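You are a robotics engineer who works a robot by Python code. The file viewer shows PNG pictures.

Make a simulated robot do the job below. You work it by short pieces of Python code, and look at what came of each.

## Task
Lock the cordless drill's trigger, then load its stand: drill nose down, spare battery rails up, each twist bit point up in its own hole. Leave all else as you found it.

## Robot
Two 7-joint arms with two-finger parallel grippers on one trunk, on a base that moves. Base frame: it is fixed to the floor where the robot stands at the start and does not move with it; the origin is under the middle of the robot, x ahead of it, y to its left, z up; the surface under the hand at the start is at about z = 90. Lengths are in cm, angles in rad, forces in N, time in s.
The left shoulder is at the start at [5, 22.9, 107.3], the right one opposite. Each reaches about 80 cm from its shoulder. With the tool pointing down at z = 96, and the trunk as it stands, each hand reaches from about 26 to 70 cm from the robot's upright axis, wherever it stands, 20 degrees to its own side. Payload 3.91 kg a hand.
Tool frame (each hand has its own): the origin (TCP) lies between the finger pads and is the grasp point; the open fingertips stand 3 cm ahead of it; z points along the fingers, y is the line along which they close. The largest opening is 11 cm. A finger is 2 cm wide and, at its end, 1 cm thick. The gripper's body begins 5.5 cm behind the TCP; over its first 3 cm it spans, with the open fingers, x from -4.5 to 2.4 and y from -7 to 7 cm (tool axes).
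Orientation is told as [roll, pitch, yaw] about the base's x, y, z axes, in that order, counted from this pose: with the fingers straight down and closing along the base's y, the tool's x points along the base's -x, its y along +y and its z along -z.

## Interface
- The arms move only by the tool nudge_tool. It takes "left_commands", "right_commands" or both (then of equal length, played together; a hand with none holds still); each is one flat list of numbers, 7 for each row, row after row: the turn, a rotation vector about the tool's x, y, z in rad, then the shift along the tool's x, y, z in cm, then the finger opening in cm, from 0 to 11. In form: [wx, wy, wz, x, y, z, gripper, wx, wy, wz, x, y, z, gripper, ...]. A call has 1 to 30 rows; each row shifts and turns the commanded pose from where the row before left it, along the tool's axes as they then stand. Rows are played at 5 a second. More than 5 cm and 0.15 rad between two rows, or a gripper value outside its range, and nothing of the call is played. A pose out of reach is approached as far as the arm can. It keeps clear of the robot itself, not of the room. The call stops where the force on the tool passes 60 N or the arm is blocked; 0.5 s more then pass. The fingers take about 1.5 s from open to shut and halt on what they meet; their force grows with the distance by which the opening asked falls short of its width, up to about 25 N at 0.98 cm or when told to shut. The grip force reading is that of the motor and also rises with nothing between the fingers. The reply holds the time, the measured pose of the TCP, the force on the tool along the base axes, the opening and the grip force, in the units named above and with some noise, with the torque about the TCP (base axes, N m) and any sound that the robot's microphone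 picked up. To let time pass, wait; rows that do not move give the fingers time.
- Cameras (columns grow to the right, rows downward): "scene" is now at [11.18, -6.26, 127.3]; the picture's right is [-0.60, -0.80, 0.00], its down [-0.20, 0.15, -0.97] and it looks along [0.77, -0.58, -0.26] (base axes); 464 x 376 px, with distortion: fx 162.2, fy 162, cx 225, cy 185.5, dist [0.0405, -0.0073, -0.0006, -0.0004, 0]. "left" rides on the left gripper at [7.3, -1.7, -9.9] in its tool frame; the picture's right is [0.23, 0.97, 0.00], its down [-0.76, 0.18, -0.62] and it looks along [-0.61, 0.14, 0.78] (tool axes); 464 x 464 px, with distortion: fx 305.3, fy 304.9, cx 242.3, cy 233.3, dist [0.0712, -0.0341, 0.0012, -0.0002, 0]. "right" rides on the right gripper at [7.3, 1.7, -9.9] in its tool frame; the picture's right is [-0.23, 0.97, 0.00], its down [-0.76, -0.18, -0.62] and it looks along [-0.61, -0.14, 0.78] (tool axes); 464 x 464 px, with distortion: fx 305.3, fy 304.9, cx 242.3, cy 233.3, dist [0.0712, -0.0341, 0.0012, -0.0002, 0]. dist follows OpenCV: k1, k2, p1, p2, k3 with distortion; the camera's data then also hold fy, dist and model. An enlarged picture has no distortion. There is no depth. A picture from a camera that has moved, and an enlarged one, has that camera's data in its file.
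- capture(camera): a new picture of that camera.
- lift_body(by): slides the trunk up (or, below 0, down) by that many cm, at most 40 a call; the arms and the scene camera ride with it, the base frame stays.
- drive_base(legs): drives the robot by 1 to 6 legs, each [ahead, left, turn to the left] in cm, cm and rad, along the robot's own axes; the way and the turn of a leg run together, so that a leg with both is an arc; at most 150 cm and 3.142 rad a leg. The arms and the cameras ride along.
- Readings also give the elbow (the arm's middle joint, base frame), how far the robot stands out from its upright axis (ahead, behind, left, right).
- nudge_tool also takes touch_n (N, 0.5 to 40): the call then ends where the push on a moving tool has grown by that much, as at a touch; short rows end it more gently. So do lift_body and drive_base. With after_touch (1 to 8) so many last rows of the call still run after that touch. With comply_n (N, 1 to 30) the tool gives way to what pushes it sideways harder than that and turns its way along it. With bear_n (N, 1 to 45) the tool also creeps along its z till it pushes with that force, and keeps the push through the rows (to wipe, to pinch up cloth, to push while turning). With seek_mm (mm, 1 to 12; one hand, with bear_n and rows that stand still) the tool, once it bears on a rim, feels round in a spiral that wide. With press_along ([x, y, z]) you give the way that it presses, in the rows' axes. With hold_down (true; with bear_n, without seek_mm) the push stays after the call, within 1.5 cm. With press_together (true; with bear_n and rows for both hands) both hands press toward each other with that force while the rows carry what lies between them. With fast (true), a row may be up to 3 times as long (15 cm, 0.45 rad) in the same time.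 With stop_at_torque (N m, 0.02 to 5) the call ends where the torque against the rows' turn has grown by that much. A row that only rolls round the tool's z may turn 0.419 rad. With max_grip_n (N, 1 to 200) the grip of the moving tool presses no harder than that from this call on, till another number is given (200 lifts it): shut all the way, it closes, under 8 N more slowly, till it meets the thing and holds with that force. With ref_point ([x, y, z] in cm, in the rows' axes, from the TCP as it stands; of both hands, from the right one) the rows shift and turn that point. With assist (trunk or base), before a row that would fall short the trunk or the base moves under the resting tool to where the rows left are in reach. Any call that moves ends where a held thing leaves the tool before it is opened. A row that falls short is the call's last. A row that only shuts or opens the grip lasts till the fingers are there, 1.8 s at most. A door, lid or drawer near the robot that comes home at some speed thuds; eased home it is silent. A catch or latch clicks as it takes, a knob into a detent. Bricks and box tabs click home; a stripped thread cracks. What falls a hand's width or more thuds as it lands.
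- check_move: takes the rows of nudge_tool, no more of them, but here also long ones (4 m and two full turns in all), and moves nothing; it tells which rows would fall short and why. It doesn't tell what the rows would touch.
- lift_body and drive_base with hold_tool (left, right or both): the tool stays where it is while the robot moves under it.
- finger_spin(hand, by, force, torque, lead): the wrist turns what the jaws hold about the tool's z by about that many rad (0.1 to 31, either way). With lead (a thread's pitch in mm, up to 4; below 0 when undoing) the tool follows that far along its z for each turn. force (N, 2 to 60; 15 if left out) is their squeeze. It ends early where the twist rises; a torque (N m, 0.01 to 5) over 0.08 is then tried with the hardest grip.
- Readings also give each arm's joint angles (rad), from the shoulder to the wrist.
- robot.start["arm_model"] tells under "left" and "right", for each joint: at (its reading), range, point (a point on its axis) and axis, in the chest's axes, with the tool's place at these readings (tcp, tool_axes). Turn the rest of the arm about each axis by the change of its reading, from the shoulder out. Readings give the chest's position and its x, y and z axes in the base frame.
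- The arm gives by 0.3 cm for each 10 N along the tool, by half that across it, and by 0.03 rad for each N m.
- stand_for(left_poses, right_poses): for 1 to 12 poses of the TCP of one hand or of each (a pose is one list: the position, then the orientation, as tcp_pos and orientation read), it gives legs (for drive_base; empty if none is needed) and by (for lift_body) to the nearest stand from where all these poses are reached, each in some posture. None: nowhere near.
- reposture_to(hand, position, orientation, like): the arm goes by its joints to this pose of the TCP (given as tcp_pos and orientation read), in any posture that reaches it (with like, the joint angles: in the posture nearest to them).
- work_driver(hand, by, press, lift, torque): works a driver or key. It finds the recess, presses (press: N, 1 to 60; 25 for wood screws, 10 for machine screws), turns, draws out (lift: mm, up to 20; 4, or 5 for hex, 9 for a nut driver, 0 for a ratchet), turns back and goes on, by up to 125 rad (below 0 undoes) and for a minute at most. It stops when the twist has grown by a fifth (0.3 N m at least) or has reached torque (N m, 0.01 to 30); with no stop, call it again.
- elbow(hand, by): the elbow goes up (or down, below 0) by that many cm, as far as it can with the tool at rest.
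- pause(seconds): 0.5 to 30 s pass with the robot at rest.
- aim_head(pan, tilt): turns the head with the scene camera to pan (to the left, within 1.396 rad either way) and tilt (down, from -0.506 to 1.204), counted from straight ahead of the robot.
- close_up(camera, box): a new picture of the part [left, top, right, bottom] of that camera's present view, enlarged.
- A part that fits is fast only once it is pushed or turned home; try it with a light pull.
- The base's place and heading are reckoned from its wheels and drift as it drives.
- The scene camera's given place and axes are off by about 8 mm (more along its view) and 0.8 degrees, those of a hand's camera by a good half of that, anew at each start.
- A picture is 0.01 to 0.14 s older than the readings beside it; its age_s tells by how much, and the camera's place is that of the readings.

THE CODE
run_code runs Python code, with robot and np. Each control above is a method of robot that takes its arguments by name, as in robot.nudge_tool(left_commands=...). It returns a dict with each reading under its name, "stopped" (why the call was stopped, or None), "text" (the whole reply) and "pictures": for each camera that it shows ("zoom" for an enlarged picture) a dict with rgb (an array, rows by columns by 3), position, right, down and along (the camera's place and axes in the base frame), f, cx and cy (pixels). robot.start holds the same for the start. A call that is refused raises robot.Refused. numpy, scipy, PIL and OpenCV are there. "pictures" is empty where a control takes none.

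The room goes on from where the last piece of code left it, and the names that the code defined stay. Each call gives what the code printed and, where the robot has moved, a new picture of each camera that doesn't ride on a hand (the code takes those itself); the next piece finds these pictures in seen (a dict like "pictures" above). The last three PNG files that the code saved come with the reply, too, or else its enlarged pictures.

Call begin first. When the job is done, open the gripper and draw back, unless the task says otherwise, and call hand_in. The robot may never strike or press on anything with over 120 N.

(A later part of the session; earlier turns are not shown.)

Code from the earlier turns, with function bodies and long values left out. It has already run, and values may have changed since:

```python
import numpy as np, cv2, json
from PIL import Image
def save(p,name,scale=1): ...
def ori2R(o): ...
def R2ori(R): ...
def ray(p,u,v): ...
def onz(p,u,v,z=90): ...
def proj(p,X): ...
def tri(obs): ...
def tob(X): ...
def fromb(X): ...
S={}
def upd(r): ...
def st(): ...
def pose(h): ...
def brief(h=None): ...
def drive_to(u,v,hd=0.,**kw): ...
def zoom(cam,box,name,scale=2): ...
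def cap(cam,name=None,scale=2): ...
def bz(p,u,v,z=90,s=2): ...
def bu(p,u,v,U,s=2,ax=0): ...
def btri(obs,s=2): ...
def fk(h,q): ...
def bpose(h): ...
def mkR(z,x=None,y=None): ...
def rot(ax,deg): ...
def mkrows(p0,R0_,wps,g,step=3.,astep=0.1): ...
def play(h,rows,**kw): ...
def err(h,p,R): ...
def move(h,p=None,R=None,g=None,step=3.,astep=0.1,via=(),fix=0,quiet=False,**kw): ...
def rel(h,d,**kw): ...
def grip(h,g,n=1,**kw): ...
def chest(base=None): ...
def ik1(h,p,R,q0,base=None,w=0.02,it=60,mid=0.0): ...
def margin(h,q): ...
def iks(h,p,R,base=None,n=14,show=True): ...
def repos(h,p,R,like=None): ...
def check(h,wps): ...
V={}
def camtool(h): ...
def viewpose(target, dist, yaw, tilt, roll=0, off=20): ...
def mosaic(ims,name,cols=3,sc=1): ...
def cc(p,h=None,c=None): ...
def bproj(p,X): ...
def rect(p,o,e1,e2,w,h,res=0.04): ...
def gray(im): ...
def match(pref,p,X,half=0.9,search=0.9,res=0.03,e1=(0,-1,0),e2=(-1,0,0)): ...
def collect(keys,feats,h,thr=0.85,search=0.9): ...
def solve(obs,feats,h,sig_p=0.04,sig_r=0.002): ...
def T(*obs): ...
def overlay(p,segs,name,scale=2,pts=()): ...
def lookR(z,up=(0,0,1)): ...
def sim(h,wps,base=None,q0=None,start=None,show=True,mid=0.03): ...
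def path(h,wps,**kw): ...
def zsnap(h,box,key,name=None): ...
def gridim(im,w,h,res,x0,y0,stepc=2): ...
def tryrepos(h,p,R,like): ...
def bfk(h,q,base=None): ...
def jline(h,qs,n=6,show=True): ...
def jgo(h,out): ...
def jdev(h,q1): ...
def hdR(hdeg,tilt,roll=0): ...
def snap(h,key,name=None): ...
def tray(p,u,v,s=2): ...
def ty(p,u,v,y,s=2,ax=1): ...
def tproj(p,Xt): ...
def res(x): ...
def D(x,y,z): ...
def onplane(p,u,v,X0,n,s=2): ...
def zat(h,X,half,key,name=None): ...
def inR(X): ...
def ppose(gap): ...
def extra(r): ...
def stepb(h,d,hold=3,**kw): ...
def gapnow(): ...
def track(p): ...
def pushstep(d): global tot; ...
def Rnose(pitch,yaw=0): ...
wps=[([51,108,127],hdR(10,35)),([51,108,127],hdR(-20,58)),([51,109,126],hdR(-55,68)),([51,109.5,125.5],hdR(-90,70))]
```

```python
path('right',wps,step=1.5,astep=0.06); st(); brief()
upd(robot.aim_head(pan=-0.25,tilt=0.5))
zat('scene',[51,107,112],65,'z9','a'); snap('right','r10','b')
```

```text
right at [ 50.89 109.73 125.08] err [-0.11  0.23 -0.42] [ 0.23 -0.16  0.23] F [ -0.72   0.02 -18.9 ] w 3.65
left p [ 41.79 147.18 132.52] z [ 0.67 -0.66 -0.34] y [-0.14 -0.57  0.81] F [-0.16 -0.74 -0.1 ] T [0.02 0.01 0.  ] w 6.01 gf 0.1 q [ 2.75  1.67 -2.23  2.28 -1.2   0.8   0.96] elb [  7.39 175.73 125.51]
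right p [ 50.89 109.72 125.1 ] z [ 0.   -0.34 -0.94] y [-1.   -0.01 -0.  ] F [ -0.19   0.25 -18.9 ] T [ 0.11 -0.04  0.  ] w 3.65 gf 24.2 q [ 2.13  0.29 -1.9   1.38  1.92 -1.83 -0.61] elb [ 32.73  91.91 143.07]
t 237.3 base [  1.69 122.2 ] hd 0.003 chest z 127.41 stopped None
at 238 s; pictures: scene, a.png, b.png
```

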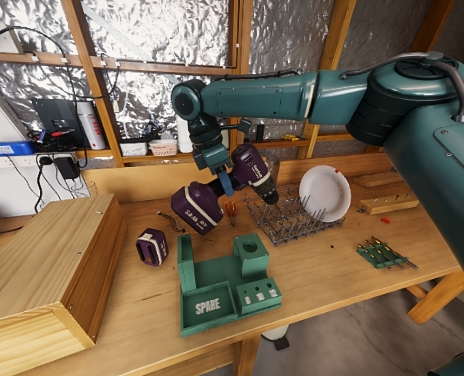

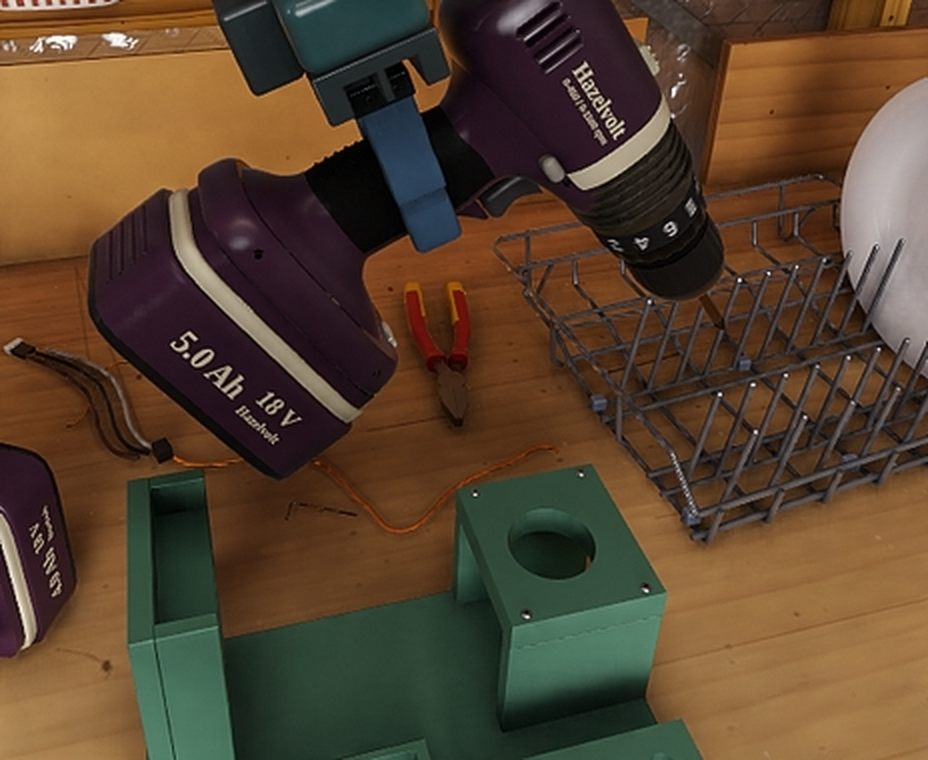

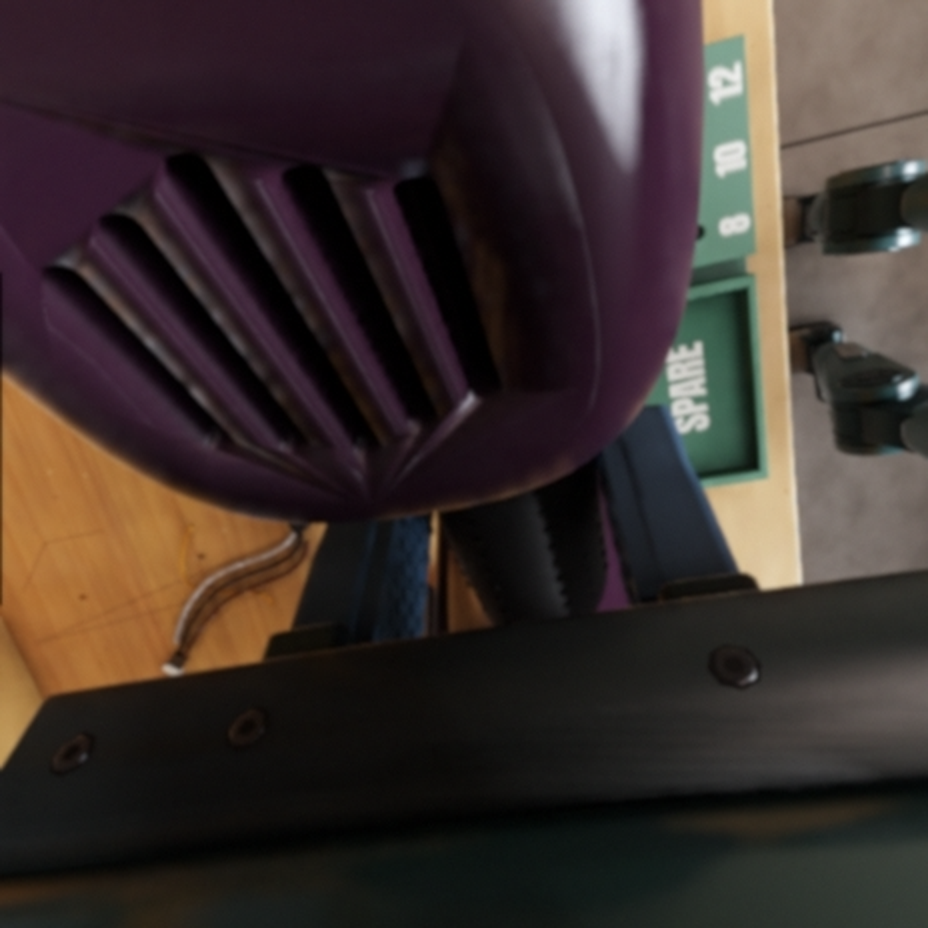

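```python
ims=[]
for pitch in(10,0,-8):
    move('right',[51,109,125.5],Rnose(pitch),step=1,astep=0.04,quiet=True); upd(robot.pause(seconds=1))
    print(pitch,bpose('right')[0],'F',tob(S['right_ft_force']),'T',tob(S['right_torque']),S['right_grip_width'])
    p=zat('scene',[51,107,117],60,'z10')
    im=rect(p,[51,108,118],[0,-1,0],[0,0,-1],34,36,0.06)[0]; ims.append(gridim(im,34,36,0.06,-108,118,4))
mosaic(ims,'a',3); snap('right','r11','b')
```

```text
10 [ 50.95 108.82 125.6 ] F [  0.34   0.13 -18.3 ] T [ 0.14 -0.04 -0.01] 3.7
0 [ 51.11 109.19 125.36] F [  0.33  -0.23 -18.1 ] T [ 0.02 -0.06  0.01] 3.7
-8 [ 51.02 108.92 125.57] F [ -0.25   0.17 -19.  ] T [-0.08  0.01  0.  ] 3.67
at 246 s; pictures: scene, tmp.png, a.png, b.png
```

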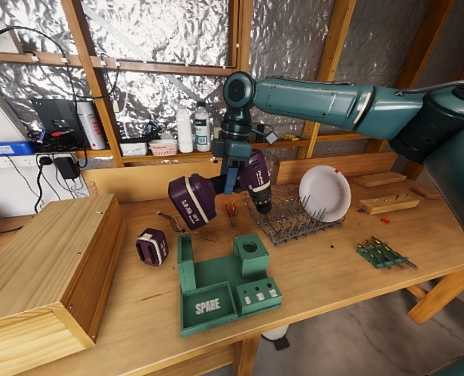

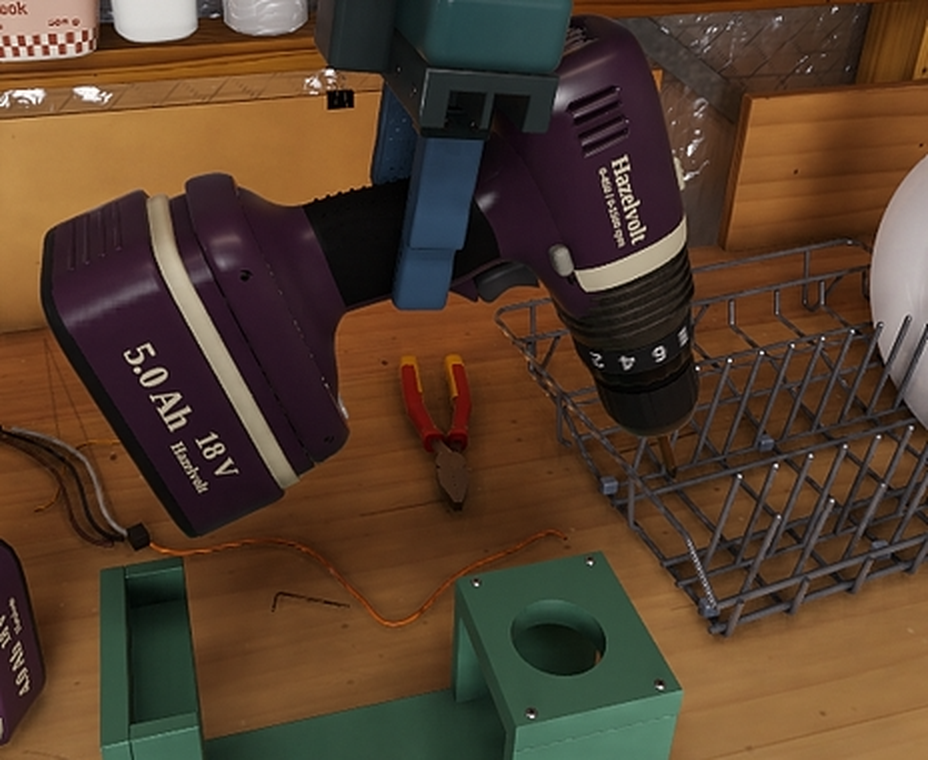

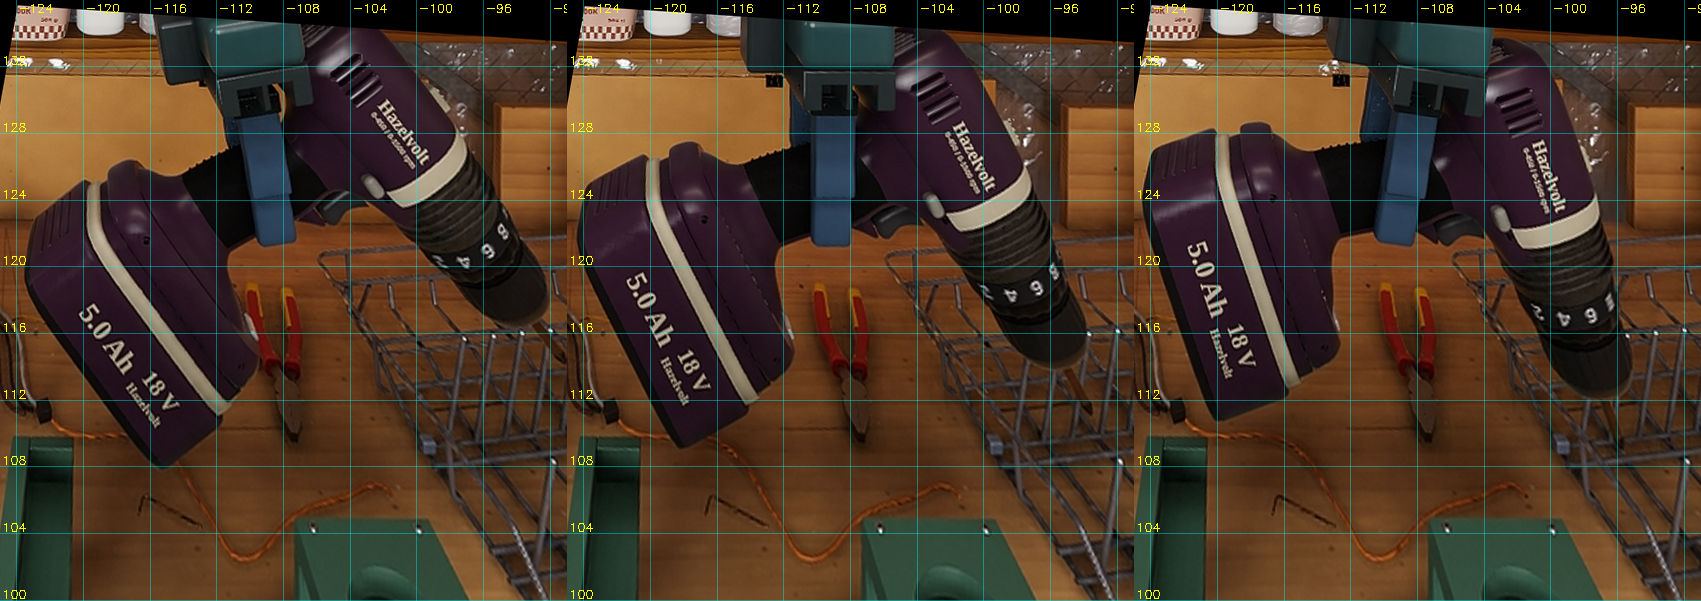

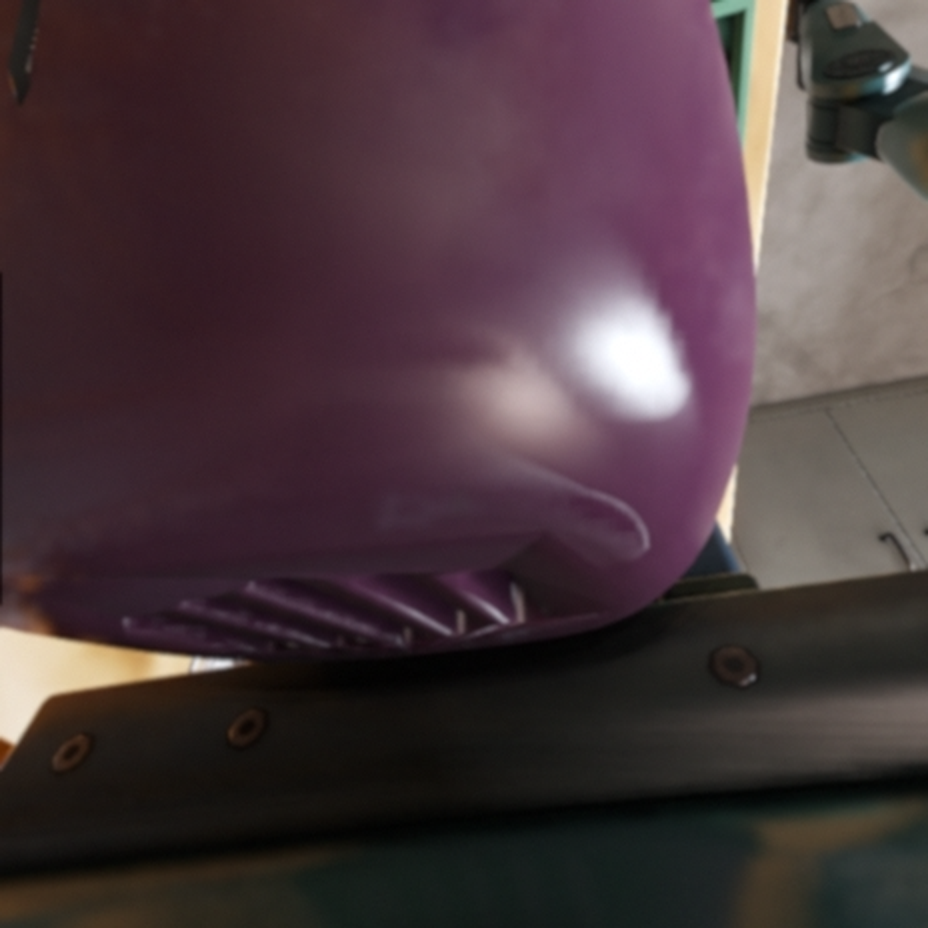

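```python
move('right',[51,109,125.5],Rnose(-27),step=1,astep=0.04); upd(robot.pause(seconds=1)); brief('right')
p=zat('scene',[51,107,114],65,'z10')
im=rect(p,[51,108,115],[0,-1,0],[0,0,-1],36,40,0.045)[0]; Image.fromarray(gridim(im,36,40,0.045,-108,115,4)).save('a.png')
wps=[([30,132,128],hdR(-45,10,0)),([32,120,126],hdR(-50,0,60))]
sim('left',wps)
wps=[([30,132,128],hdR(-45,10,-90)),([32,118,124],hdR(-35,0,-90))]
sim('left',wps)
wps=[([30,132,128],hdR(-45,10,0)),([34,122,124],hdR(-45,-10,0)),([36,124,110],hdR(-45,5,0))]
sim('left',wps)
```

```text
right at [ 51.   108.98 125.5 ] err [ 0.   -0.02  0.  ] [-0.36 -0.2  -0.22] F [  0.43   0.43 -18.2 ] w 3.67
right p [ 50.86 108.96 125.7 ] z [ 0.01  0.46 -0.89] y [-1.    0.   -0.01] F [ -0.83   0.22 -18.6 ] T [-0.3   0.02  0.01] w 3.67 gf 24.9 q [ 1.96  0.73 -1.65  1.55  2.17 -1.4  -0.73] elb [ 29.46  80.02 136.56]
t 249.5 base [  1.69 122.2 ] hd 0.003 chest z 127.33 stopped None
   [ 30. 132. 128.] q [ 2.95  1.21 -2.55  2.5  -1.53  0.25  0.54] e 14.82 m 0.01 elb [ 10.98 173.35 138.91] wr [ 27.22 148.08 137.78]
   [ 32. 120. 126.] q [ 0.24 -0.12 -0.63  2.5  -2.85  1.18 -1.1 ] e 15.06 m 0.01 elb [ 15.98 140.01  97.96] wr [ 25.43 131.21 125.11]
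   [ 30. 132. 128.] q [ 2.93  1.21 -2.55  2.5  -1.58  0.23  2.13] e 14.82 m 0.01 elb [ 11.25 173.41 138.66] wr [ 27.5  148.17 137.18]
   [ 32. 118. 124.] q [ 1.54  0.19 -1.37  2.5  -2.85  1.74  2.99] e 15.56 m 0.01 elb [ 37.85 148.77 126.87] wr [ 19.13 125.65 131.23]
   [ 30. 132. 128.] q [ 2.95  1.21 -2.55  2.5  -1.53  0.25  0.54] e 14.82 m 0.01 elb [ 10.98 173.35 138.91] wr [ 27.22 148.08 137.78]
   [ 34. 122. 124.] q [-0.02  0.08 -0.61  2.5  -2.85  0.65 -0.14] e 14.52 m 0.01 elb [  8.01 146.05  96.3 ] wr [ 24.44 133.13 117.91]
   [ 36. 124. 110.] q [-0.29  0.26 -0.47  2.49 -2.7   0.66 -0.29] e 4.92 m 0.02 elb [  0.19 151.89  97.87] wr [ 22.63 137.39 111.66]
at 250 s; pictures: scene, tmp.png, a.png
```

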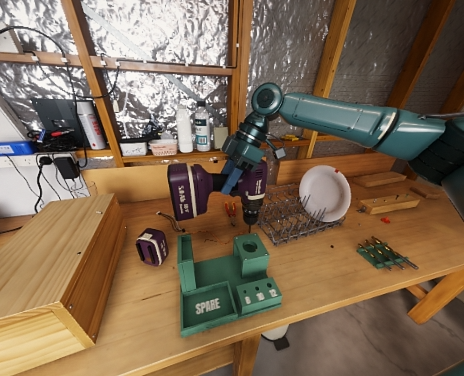

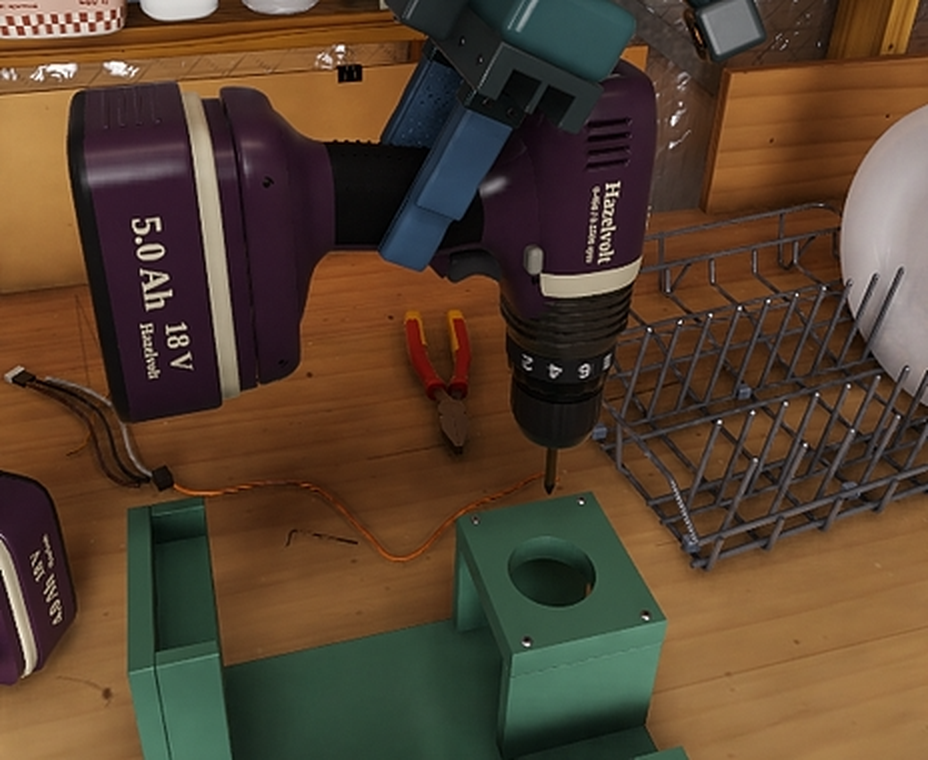

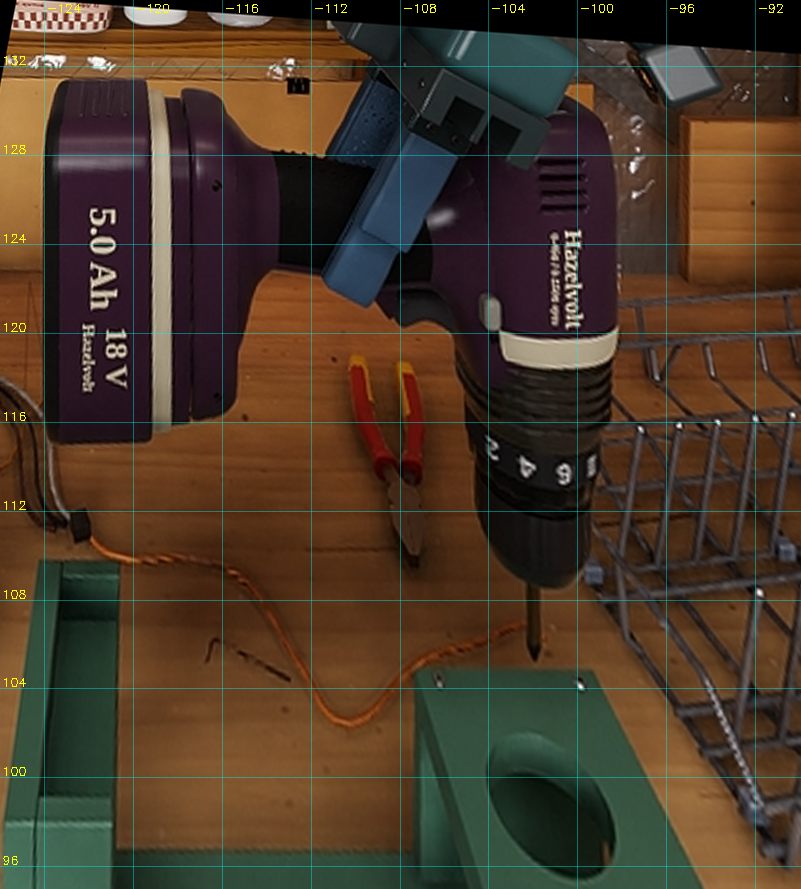

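```python
wps=[([38,136,128],hdR(-60,10,0)),([39,122,117],hdR(-68,-18,0))]
sim('left',wps);check('left',wps)
wps2=[([38,136,128],hdR(-60,10,0)),([36,122,122],hdR(-80,0,70))]
sim('left',wps2);check('left',wps2)
```

```text
[ 38. 136. 128.] q [ 2.02  1.53 -1.84  2.49 -1.13  0.28 -0.29] e 0.0 m 0.02 elb [ 10.14 175.69 128.23] wr [ 28.66 152.21 131.3 ]
   [ 39. 122. 117.] q [ 1.33  0.85 -1.93  2.23 -1.6  -0.7  -0.46] e 0.22 m 0.29 elb [ 28.17 166.76 121.3 ] wr [ 32.24 138.76 111.13]
every row is in reach
   [ 38. 136. 128.] q [ 2.02  1.53 -1.84  2.49 -1.13  0.28 -0.29] e 0.0 m 0.02 elb [ 10.14 175.69 128.23] wr [ 28.66 152.21 131.3 ]
   [ 36. 122. 122.] q [ 1.47  1.   -1.69  2.38 -1.79 -0.1  -1.19] e 0.45 m 0.14 elb [ 25.49 169.71 125.29] wr [ 32.7  140.71 122.01]
every row is in reach
at 250 s; pictures: scene
```

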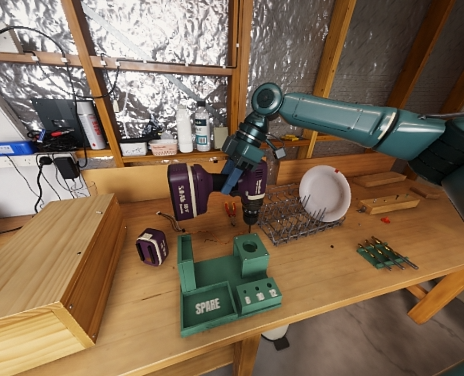

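```python
wps=[([37,136,128],hdR(-60,10,0)),([38,121,118],hdR(-66,-16,0))]
path('left',wps); st(); brief()
zat('left',[48.3,103.8,122.3],45,'k1','a'); save(V['k1_full'],'c.png',2)
zat('scene',[48.3,103.8,122.3],22,'k1s','b')
```

```text
left at [ 37.37 136.61 128.35] err [-0.63 15.61 10.35] [21.95 14.09  6.49] F [ 0.83 -1.08  0.6 ] w 6.01
left p [ 37.39 136.62 128.32] z [ 0.5  -0.85 -0.17] y [-0.86 -0.51  0.04] F [ 0.12  0.16 -0.3 ] T [ 0.01  0.01 -0.04] w 6.01 gf 0.1 q [ 2.58  1.56 -2.38  2.51 -1.12  0.3  -0.24] elb [  8.87 175.82 128.11]
right p [ 50.88 108.97 125.69] z [ 0.01  0.46 -0.89] y [-1.    0.   -0.01] F [ -0.12  -0.16 -18.4 ] T [-0.31 -0.03 -0.01] w 3.67 gf 24.3 q [ 1.96  0.73 -1.65  1.55  2.17 -1.4  -0.74] elb [ 29.27  79.79 136.32]
t 252.9 base [  1.68 122.19] hd 0.003 chest z 127.24 stopped None
at 253 s; pictures: scene, a.png, c.png, b.png
```

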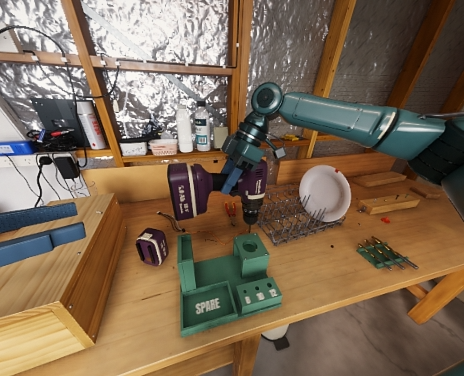

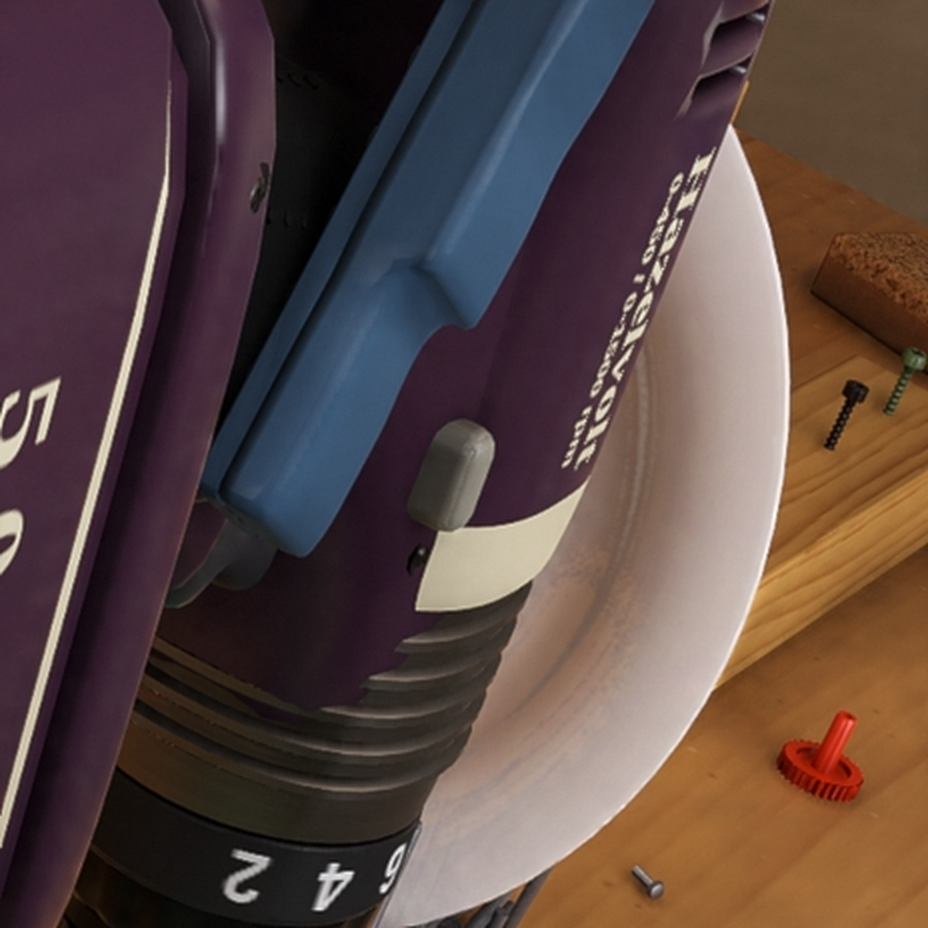

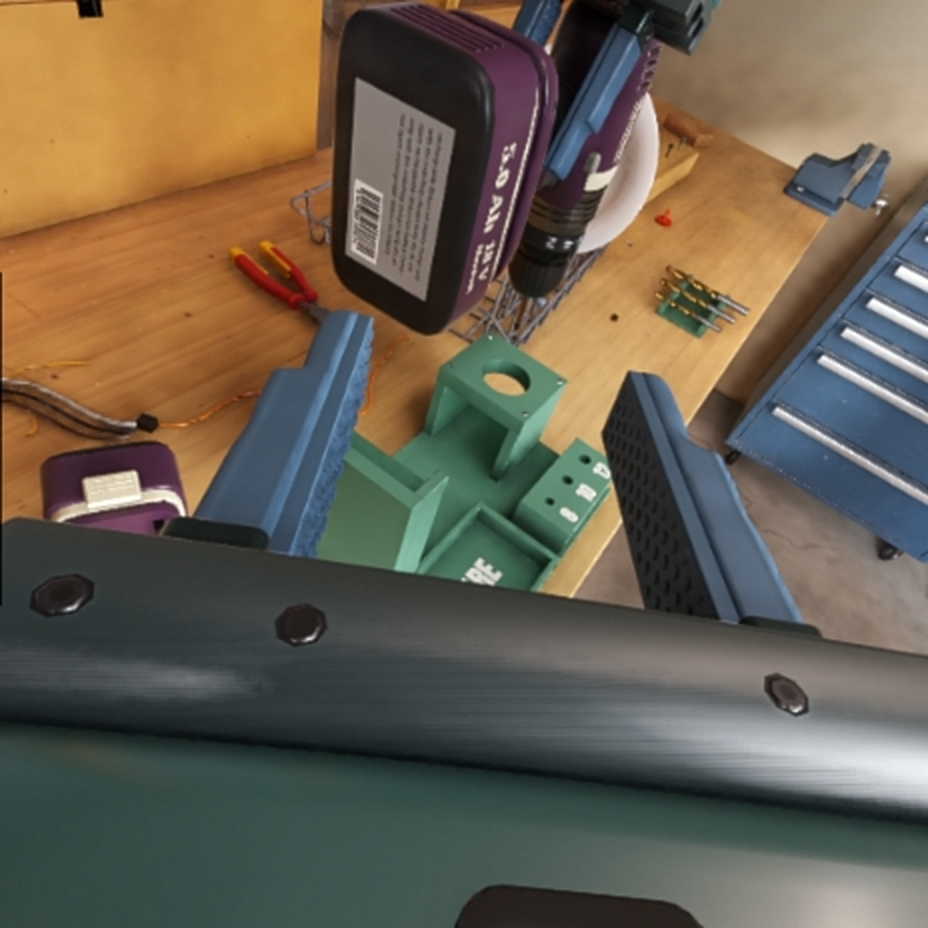

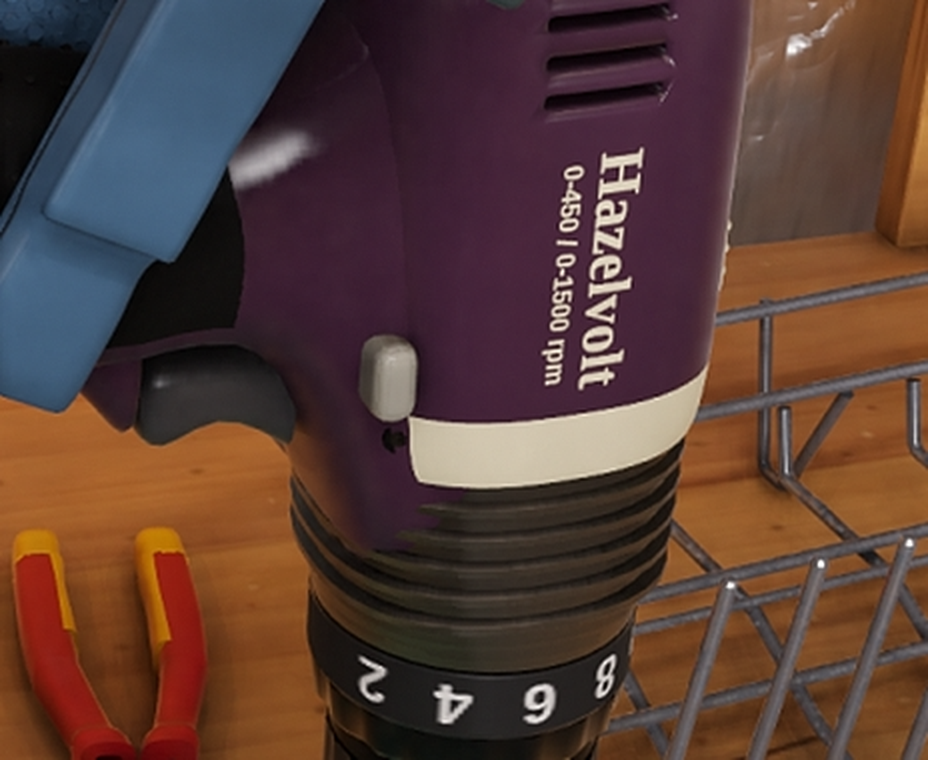

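```python
for n,a,b in [('btn',(476,478),(398,386)),('screw',(421,556),(397,441)),('band2',(415,610),(417,482)),('band',(437,531),(410,417))]:
    X,e=T(('k1',*a,2),('k1s',*b,2));print(n,X,e)
# left side now, from b7 with the earlier x,z of the button
zat('left',[51,101.5,102],55,'k2','a')
zat('scene',[51,101.5,103],28,'k2s','b')
_old_play=play
def play(h,rows,**kw):
    for i in range(0,len(rows),30):
        r=upd(robot.nudge_tool(**{h+'_commands':[float(x) for row in rows[i:i+30] for x in row]},**kw))
        ex=[l for l in extra(r) if 'joints allow' not in l]
        if ex: print('  >>',ex)
        if r['stopped']: print('STOP:',r['stopped']); break
        if any('short' in l or 'reach' in l for l in ex): break
    return r
```

```text
btn [ 47.8  105.15 122.77] [0.09 0.09]
screw [ 48.17 104.93 121.53] [0.09 0.09]
band2 [ 48.1  104.58 120.76] [0.1 0.1]
band [ 48.18 104.74 121.87] [0.14 0.14]
at 253 s; pictures: a.png, b.png
```

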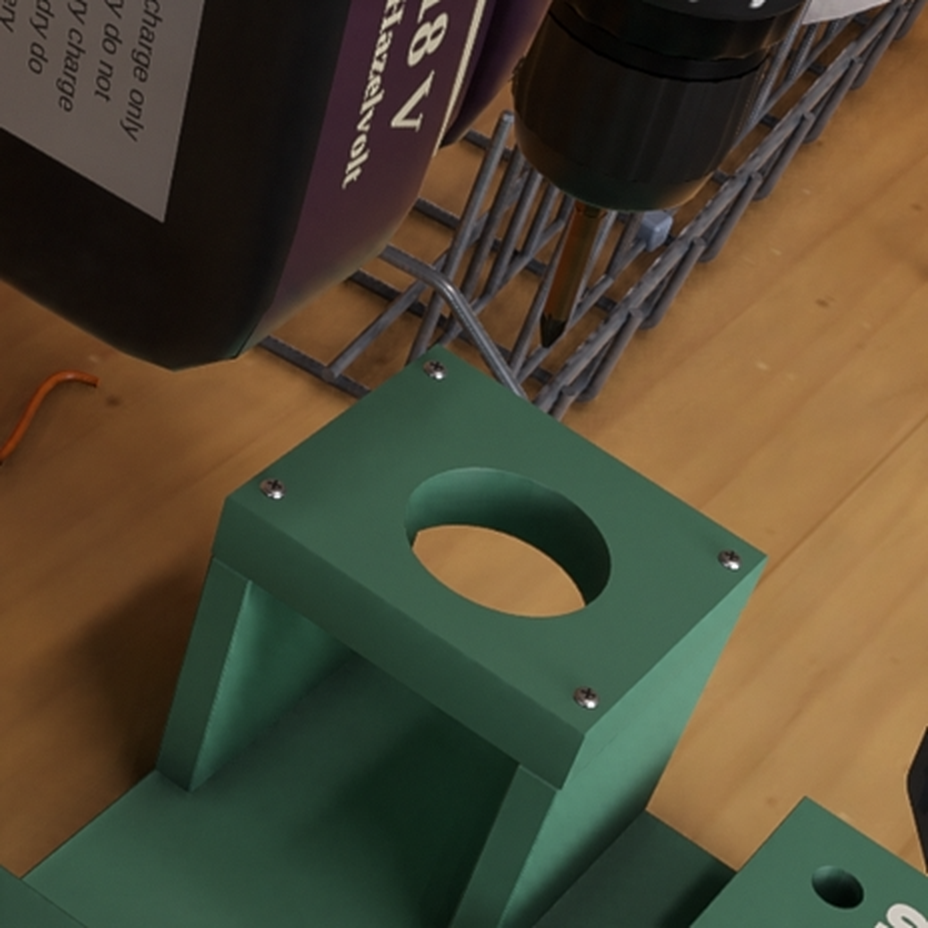

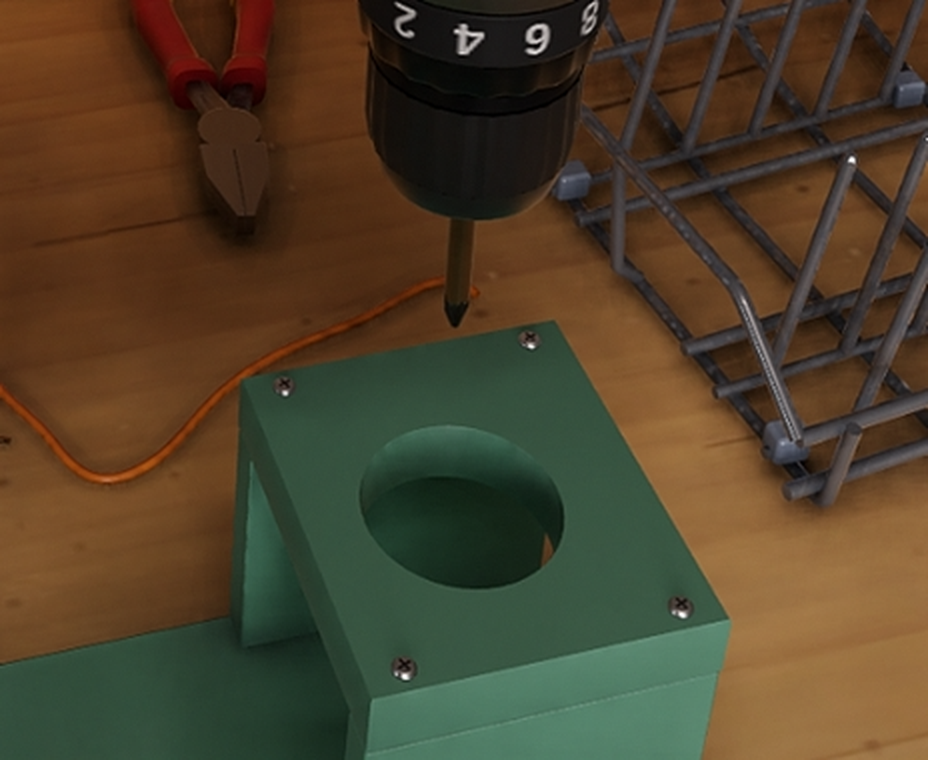

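```python
sc_l=[(435,369),(272,488),(586,697),(730,559)];sc_s=[(529,339),(284,385),(404,667),(681,606)]
Xs=[]
for a,b in zip(sc_l,sc_s):
    X,e=T(('k2',*a,2),('k2s',*b,2));Xs.append(X);print(X,e,bz(cc(V['k2']),*a,100.45))
hc=np.mean(Xs,0);print('hole',hc)
tp,e=T(('k2',547,347,2),('k2s',455,327,2));print('tip',tp,e,tp-hc)
tb,e=T(('k2',590,212,2),('k2s',460,222,2));print('tipbase',tb,e)
print(bpose('right'))
# midplane check: tool y=0 plane
pR,RR=bpose('right'); print('tip via plane L',onplane(cc(V['k2']),547,347,pR,RR[:,1]))
def circ(c,r,n=24,e1=(1,0,0),e2=(0,1,0)): return [np.array(c)+r*(np.cos(t)*np.array(e1)+np.sin(t)*np.array(e2)) for t in np.linspace(0,2*np.pi,n+1)]
for k,n in(('k1_full','a'),):
    overlay(cc(V[k]),[circ(hc-[0,0,.15],2.5),[tp+[0,0,25],tp-[0,0,7]]],n)
overlay(V['z10'],[circ(hc-[0,0,.15],2.5),[tp+[0,0,25],tp-[0,0,7]]],'b')
```

```text
[ 53.73  98.46 101.4 ] [0.1 0.1] [ 54.34  97.09 100.45]
[ 53.74 105.23 101.5 ] [0.11 0.11] [ 54.41 103.94 100.45]
[ 45.35 105.09 101.27] [0.16 0.16] [ 45.74 104.   100.45]
[ 45.35  98.26 101.16] [0.14 0.14] [ 45.68  97.16 100.45]
hole [ 49.54 101.76 101.33]
tip [ 49.89 102.47 106.52] [0.09 0.09] [0.35 0.71 5.18]
tipbase [ 49.96 102.57 109.81] [0.15 0.15]
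(array([ 50.88, 108.97, 125.69]), array([[-0.  , -1.  ,  0.01],
       [-0.89,  0.  ,  0.46],
       [-0.46, -0.01, -0.89]]))
tip via plane L [ 50.99  99.49 104.46]
at 253 s; pictures: a.png, b.png
```

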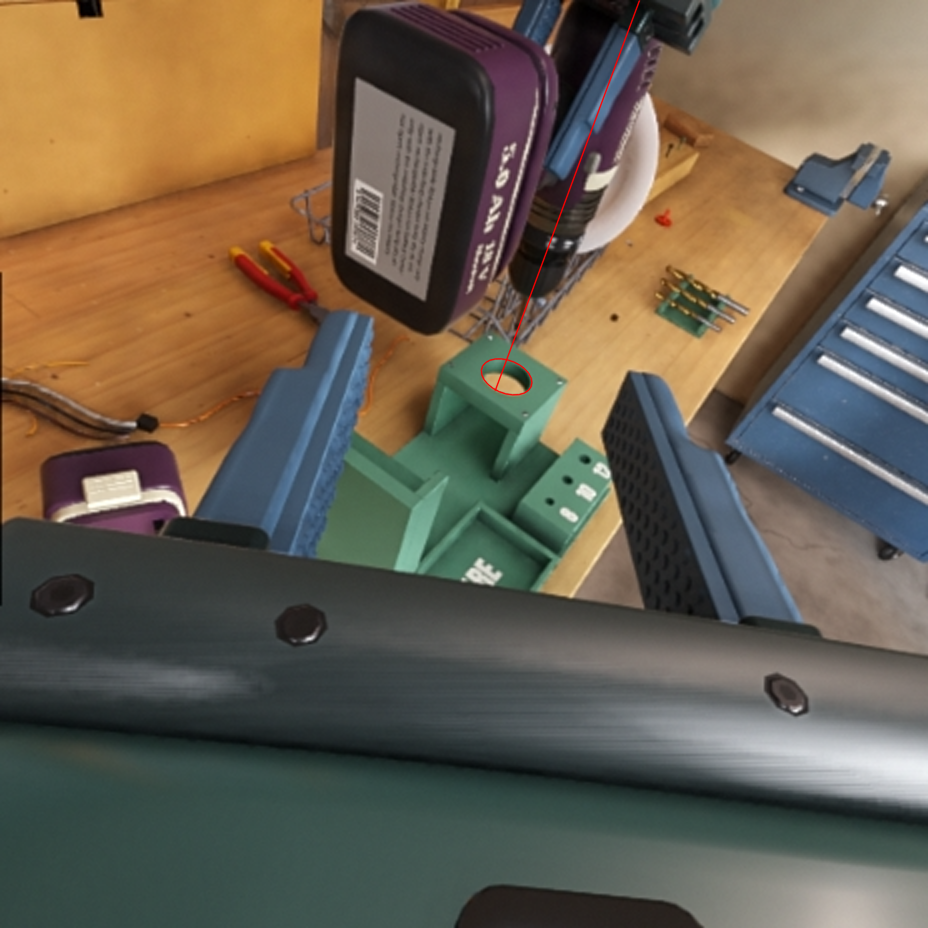

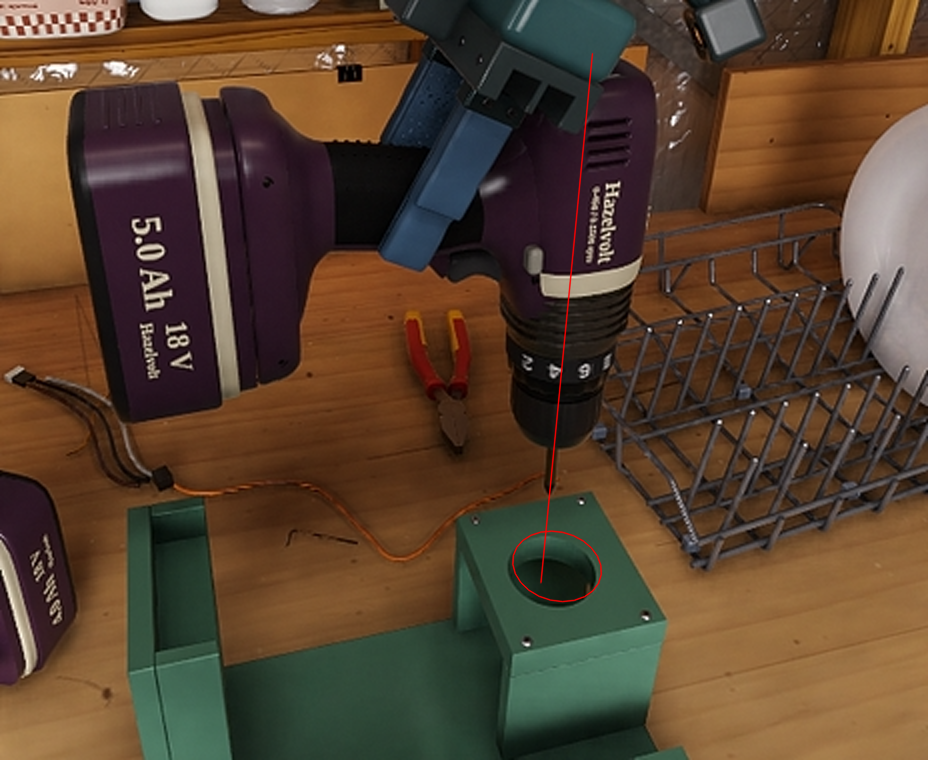

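```python
grip('left',11)
rel('right',[-0.4,-0.6,-7.0],step=1,touch_n=4); st(); brief('right')
zat('left',[51,110,105],85,'k3','a')
zat('scene',[51,110,106],52,'k3s','b')
```

```text
left w 10.94 gf 0.0 F [ 0.65  0.4  -0.5 ]
right at [ 50.42 108.39 118.45] err [-0.08  0.03 -0.24] [0. 0. 0.] F [ -0.06  -0.08 -18.6 ] w 3.67
right p [ 50.42 108.39 118.46] z [ 0.01  0.46 -0.89] y [-1.    0.   -0.01] F [  0.01  -0.5  -17.7 ] T [-0.33 -0.02 -0.01] w 3.67 gf 24.9 q [ 1.85  0.79 -1.7   1.66  2.09 -1.27 -0.75] elb [ 29.18  78.45 133.32]
t 258.3 base [  1.68 122.19] hd 0.003 chest z 127.1 stopped None
at 258 s; pictures: scene, a.png, b.png
```

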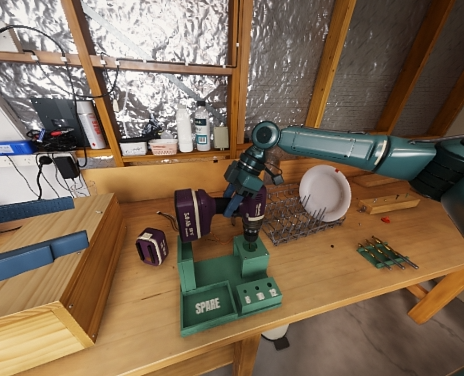

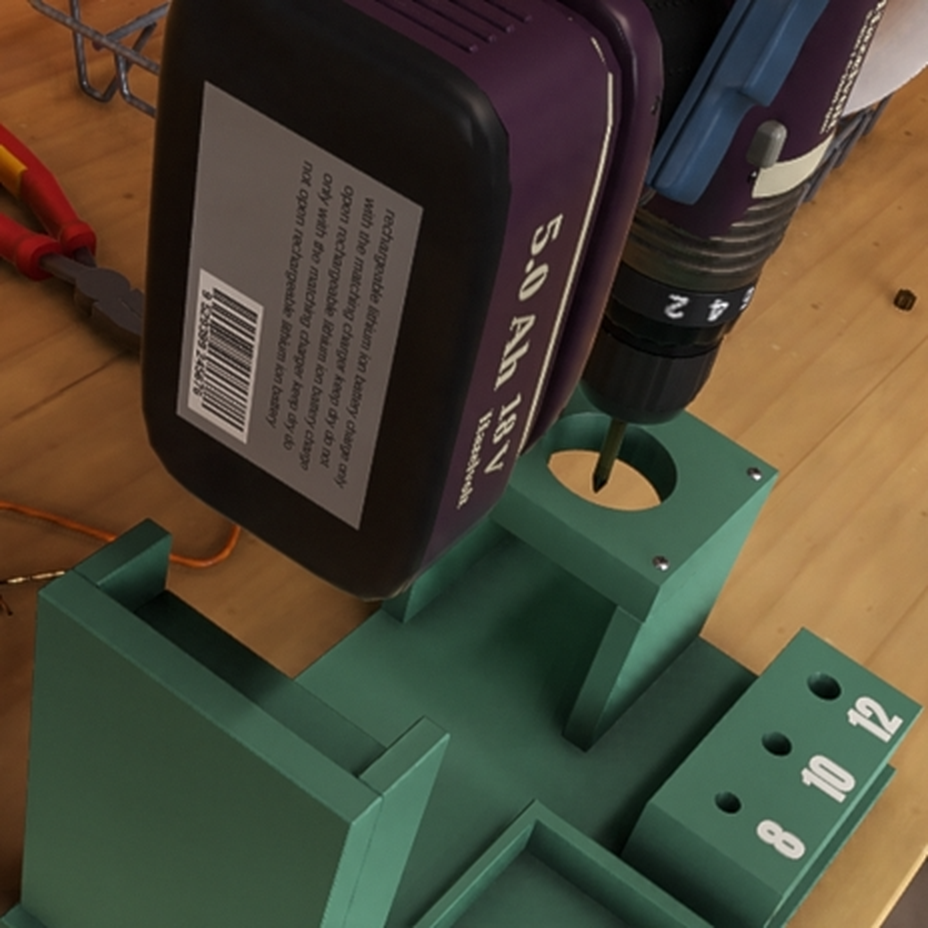

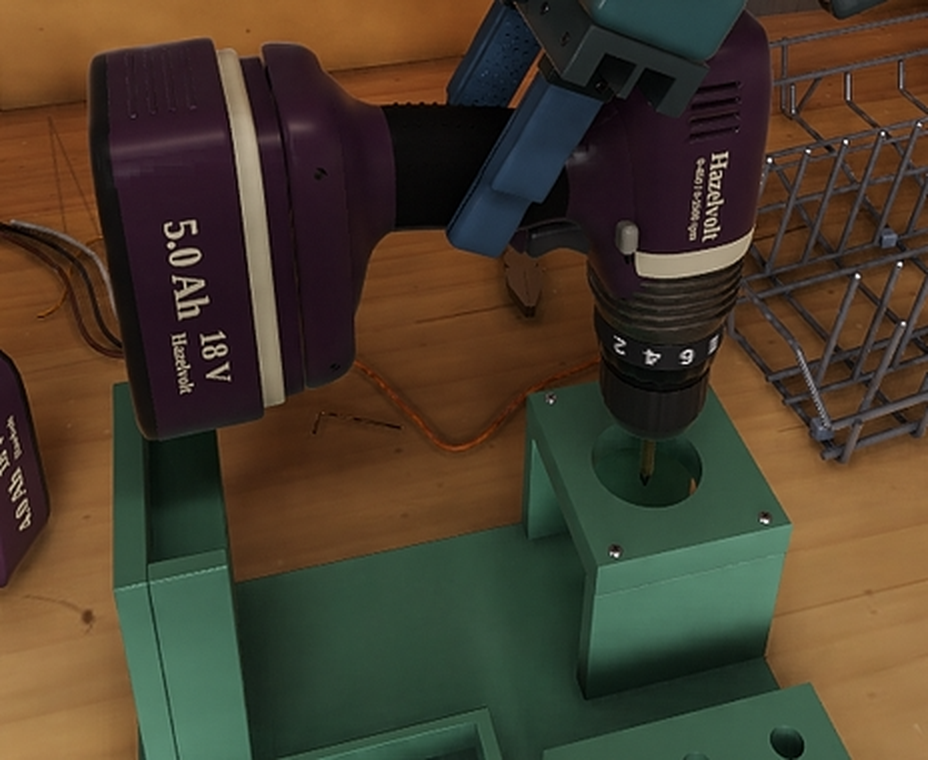

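```python
pts={}
for n,a,b in [('tip',(597,490),(644,487)),('tipbase',(619,423),(650,440)),('s1',(660,563),(615,551)),('s2',(754,473),(765,517)),('rest fr',(449,735),(227,565)),('rest fl',(351,824),(113,589)),('rest wall in',(425,717),(224,549)),('V',(503,470),(229,376)),('5',(563,218),(197,219)),('btn',(772,143),(628,238))]:
    X,e=T(('k3',*a,2),('k3s',*b,2));pts[n]=X;print(n,X,e)
print('hole',(pts['s1']+pts['s2'])/2+[4.2,0,0])
p=cc(V['k3']);Vb=pts['V'][1]+3.2
print('label',[bu(p,*uv,Vb,ax=1) for uv in[(205,82),(423,207),(359,530),(177,413)]])
print('rest top',[bz(p,*uv,pts['rest fl'][2]) for uv in[(351,824),(40,593),(148,519),(170,533),(425,717),(449,735),(358,777),(130,612)]])
```

```text
tip [ 49.27 102.15  99.88] [0.28 0.28]
tipbase [ 49.41 102.02 102.75] [0.31 0.31]
s1 [ 45.36 105.11 101.34] [0.24 0.24]
s2 [ 45.37  98.27 101.25] [0.21 0.21]
rest fr [ 44.34 120.62 106.86] [0.21 0.21]
rest fl [ 44.31 124.54 107.01] [0.27 0.27]
rest wall in [ 45.04 120.66 106.9 ] [0.25 0.25]
V [ 45.58 119.81 114.39] [0.01 0.01]
5 [ 45.87 120.2  120.82] [0.08 0.08]
btn [ 47.41 104.79 115.9 ] [0.03 0.03]
hole [ 49.57 101.69 101.3 ]
label [array([ 52.03, 123.01, 121.08]), array([ 47.16, 123.01, 121.31]), array([ 46.86, 123.01, 113.74]), array([ 51.73, 123.01, 113.54])]
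rest top [array([ 44.56, 124.33, 107.01]), array([ 54.06, 124.25, 107.01]), array([ 54.11, 120.48, 107.01]), array([ 53.42, 120.44, 107.01]), array([ 45.24, 120.54, 107.01]), array([ 44.49, 120.56, 107.01]), array([ 45.27, 123.15, 107.01]), array([ 52.25, 123.15, 107.01])]
at 258 s; pictures: none, as the robot has not moved
```

```python
p0,R_=bpose('right'); piv=p0+np.array([-0.5,-7,-16.5]); dR=rot([0,1,0],-1.8)
move('right',piv+dR@(p0-piv)+[0.2,-0.35,0],dR@R_,step=0.5); st()
rel('right',[0,0,-4.0],step=0.5,touch_n=4); st(); brief('right')
zat('left',[51,110,105],85,'k4','a')
zat('scene',[51,110,106],52,'k4s','b')
```

```text
right at [ 50.1  107.92 118.59] err [-0.   -0.12  0.12] [-0.05  0.22 -0.07] F [ -0.3    0.09 -18.2 ] w 3.67
  >> ["stopped in row 8 (right hand): the force on the tool changed by as much as was asked; the commanded pose now lies on the row's line, as far along as the tool got"]
STOP: stopped in row 8 (right hand): the force on the tool changed by as much as was asked; the commanded pose now lies on the row's line, as far along as the tool got
right at [ 50.05 107.98 115.41] err [-0.06  0.03  0.84] [0.11 0.   0.17] F [  1.58   0.85 -16.4 ] w 3.67
right p [ 50.06 107.97 115.42] z [ 0.03  0.46 -0.89] y [-1.    0.   -0.03] F [  0.07   1.66 -17.2 ] T [-0.29 -0.01 -0.03] w 3.67 gf 24.4 q [ 1.8   0.83 -1.72  1.72  2.02 -1.19 -0.76] elb [ 28.41  77.5  132.07]
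t 262.1 base [  1.68 122.19] hd 0.003 chest z 127.32 stopped None
at 262 s; pictures: scene, a.png, b.png
```

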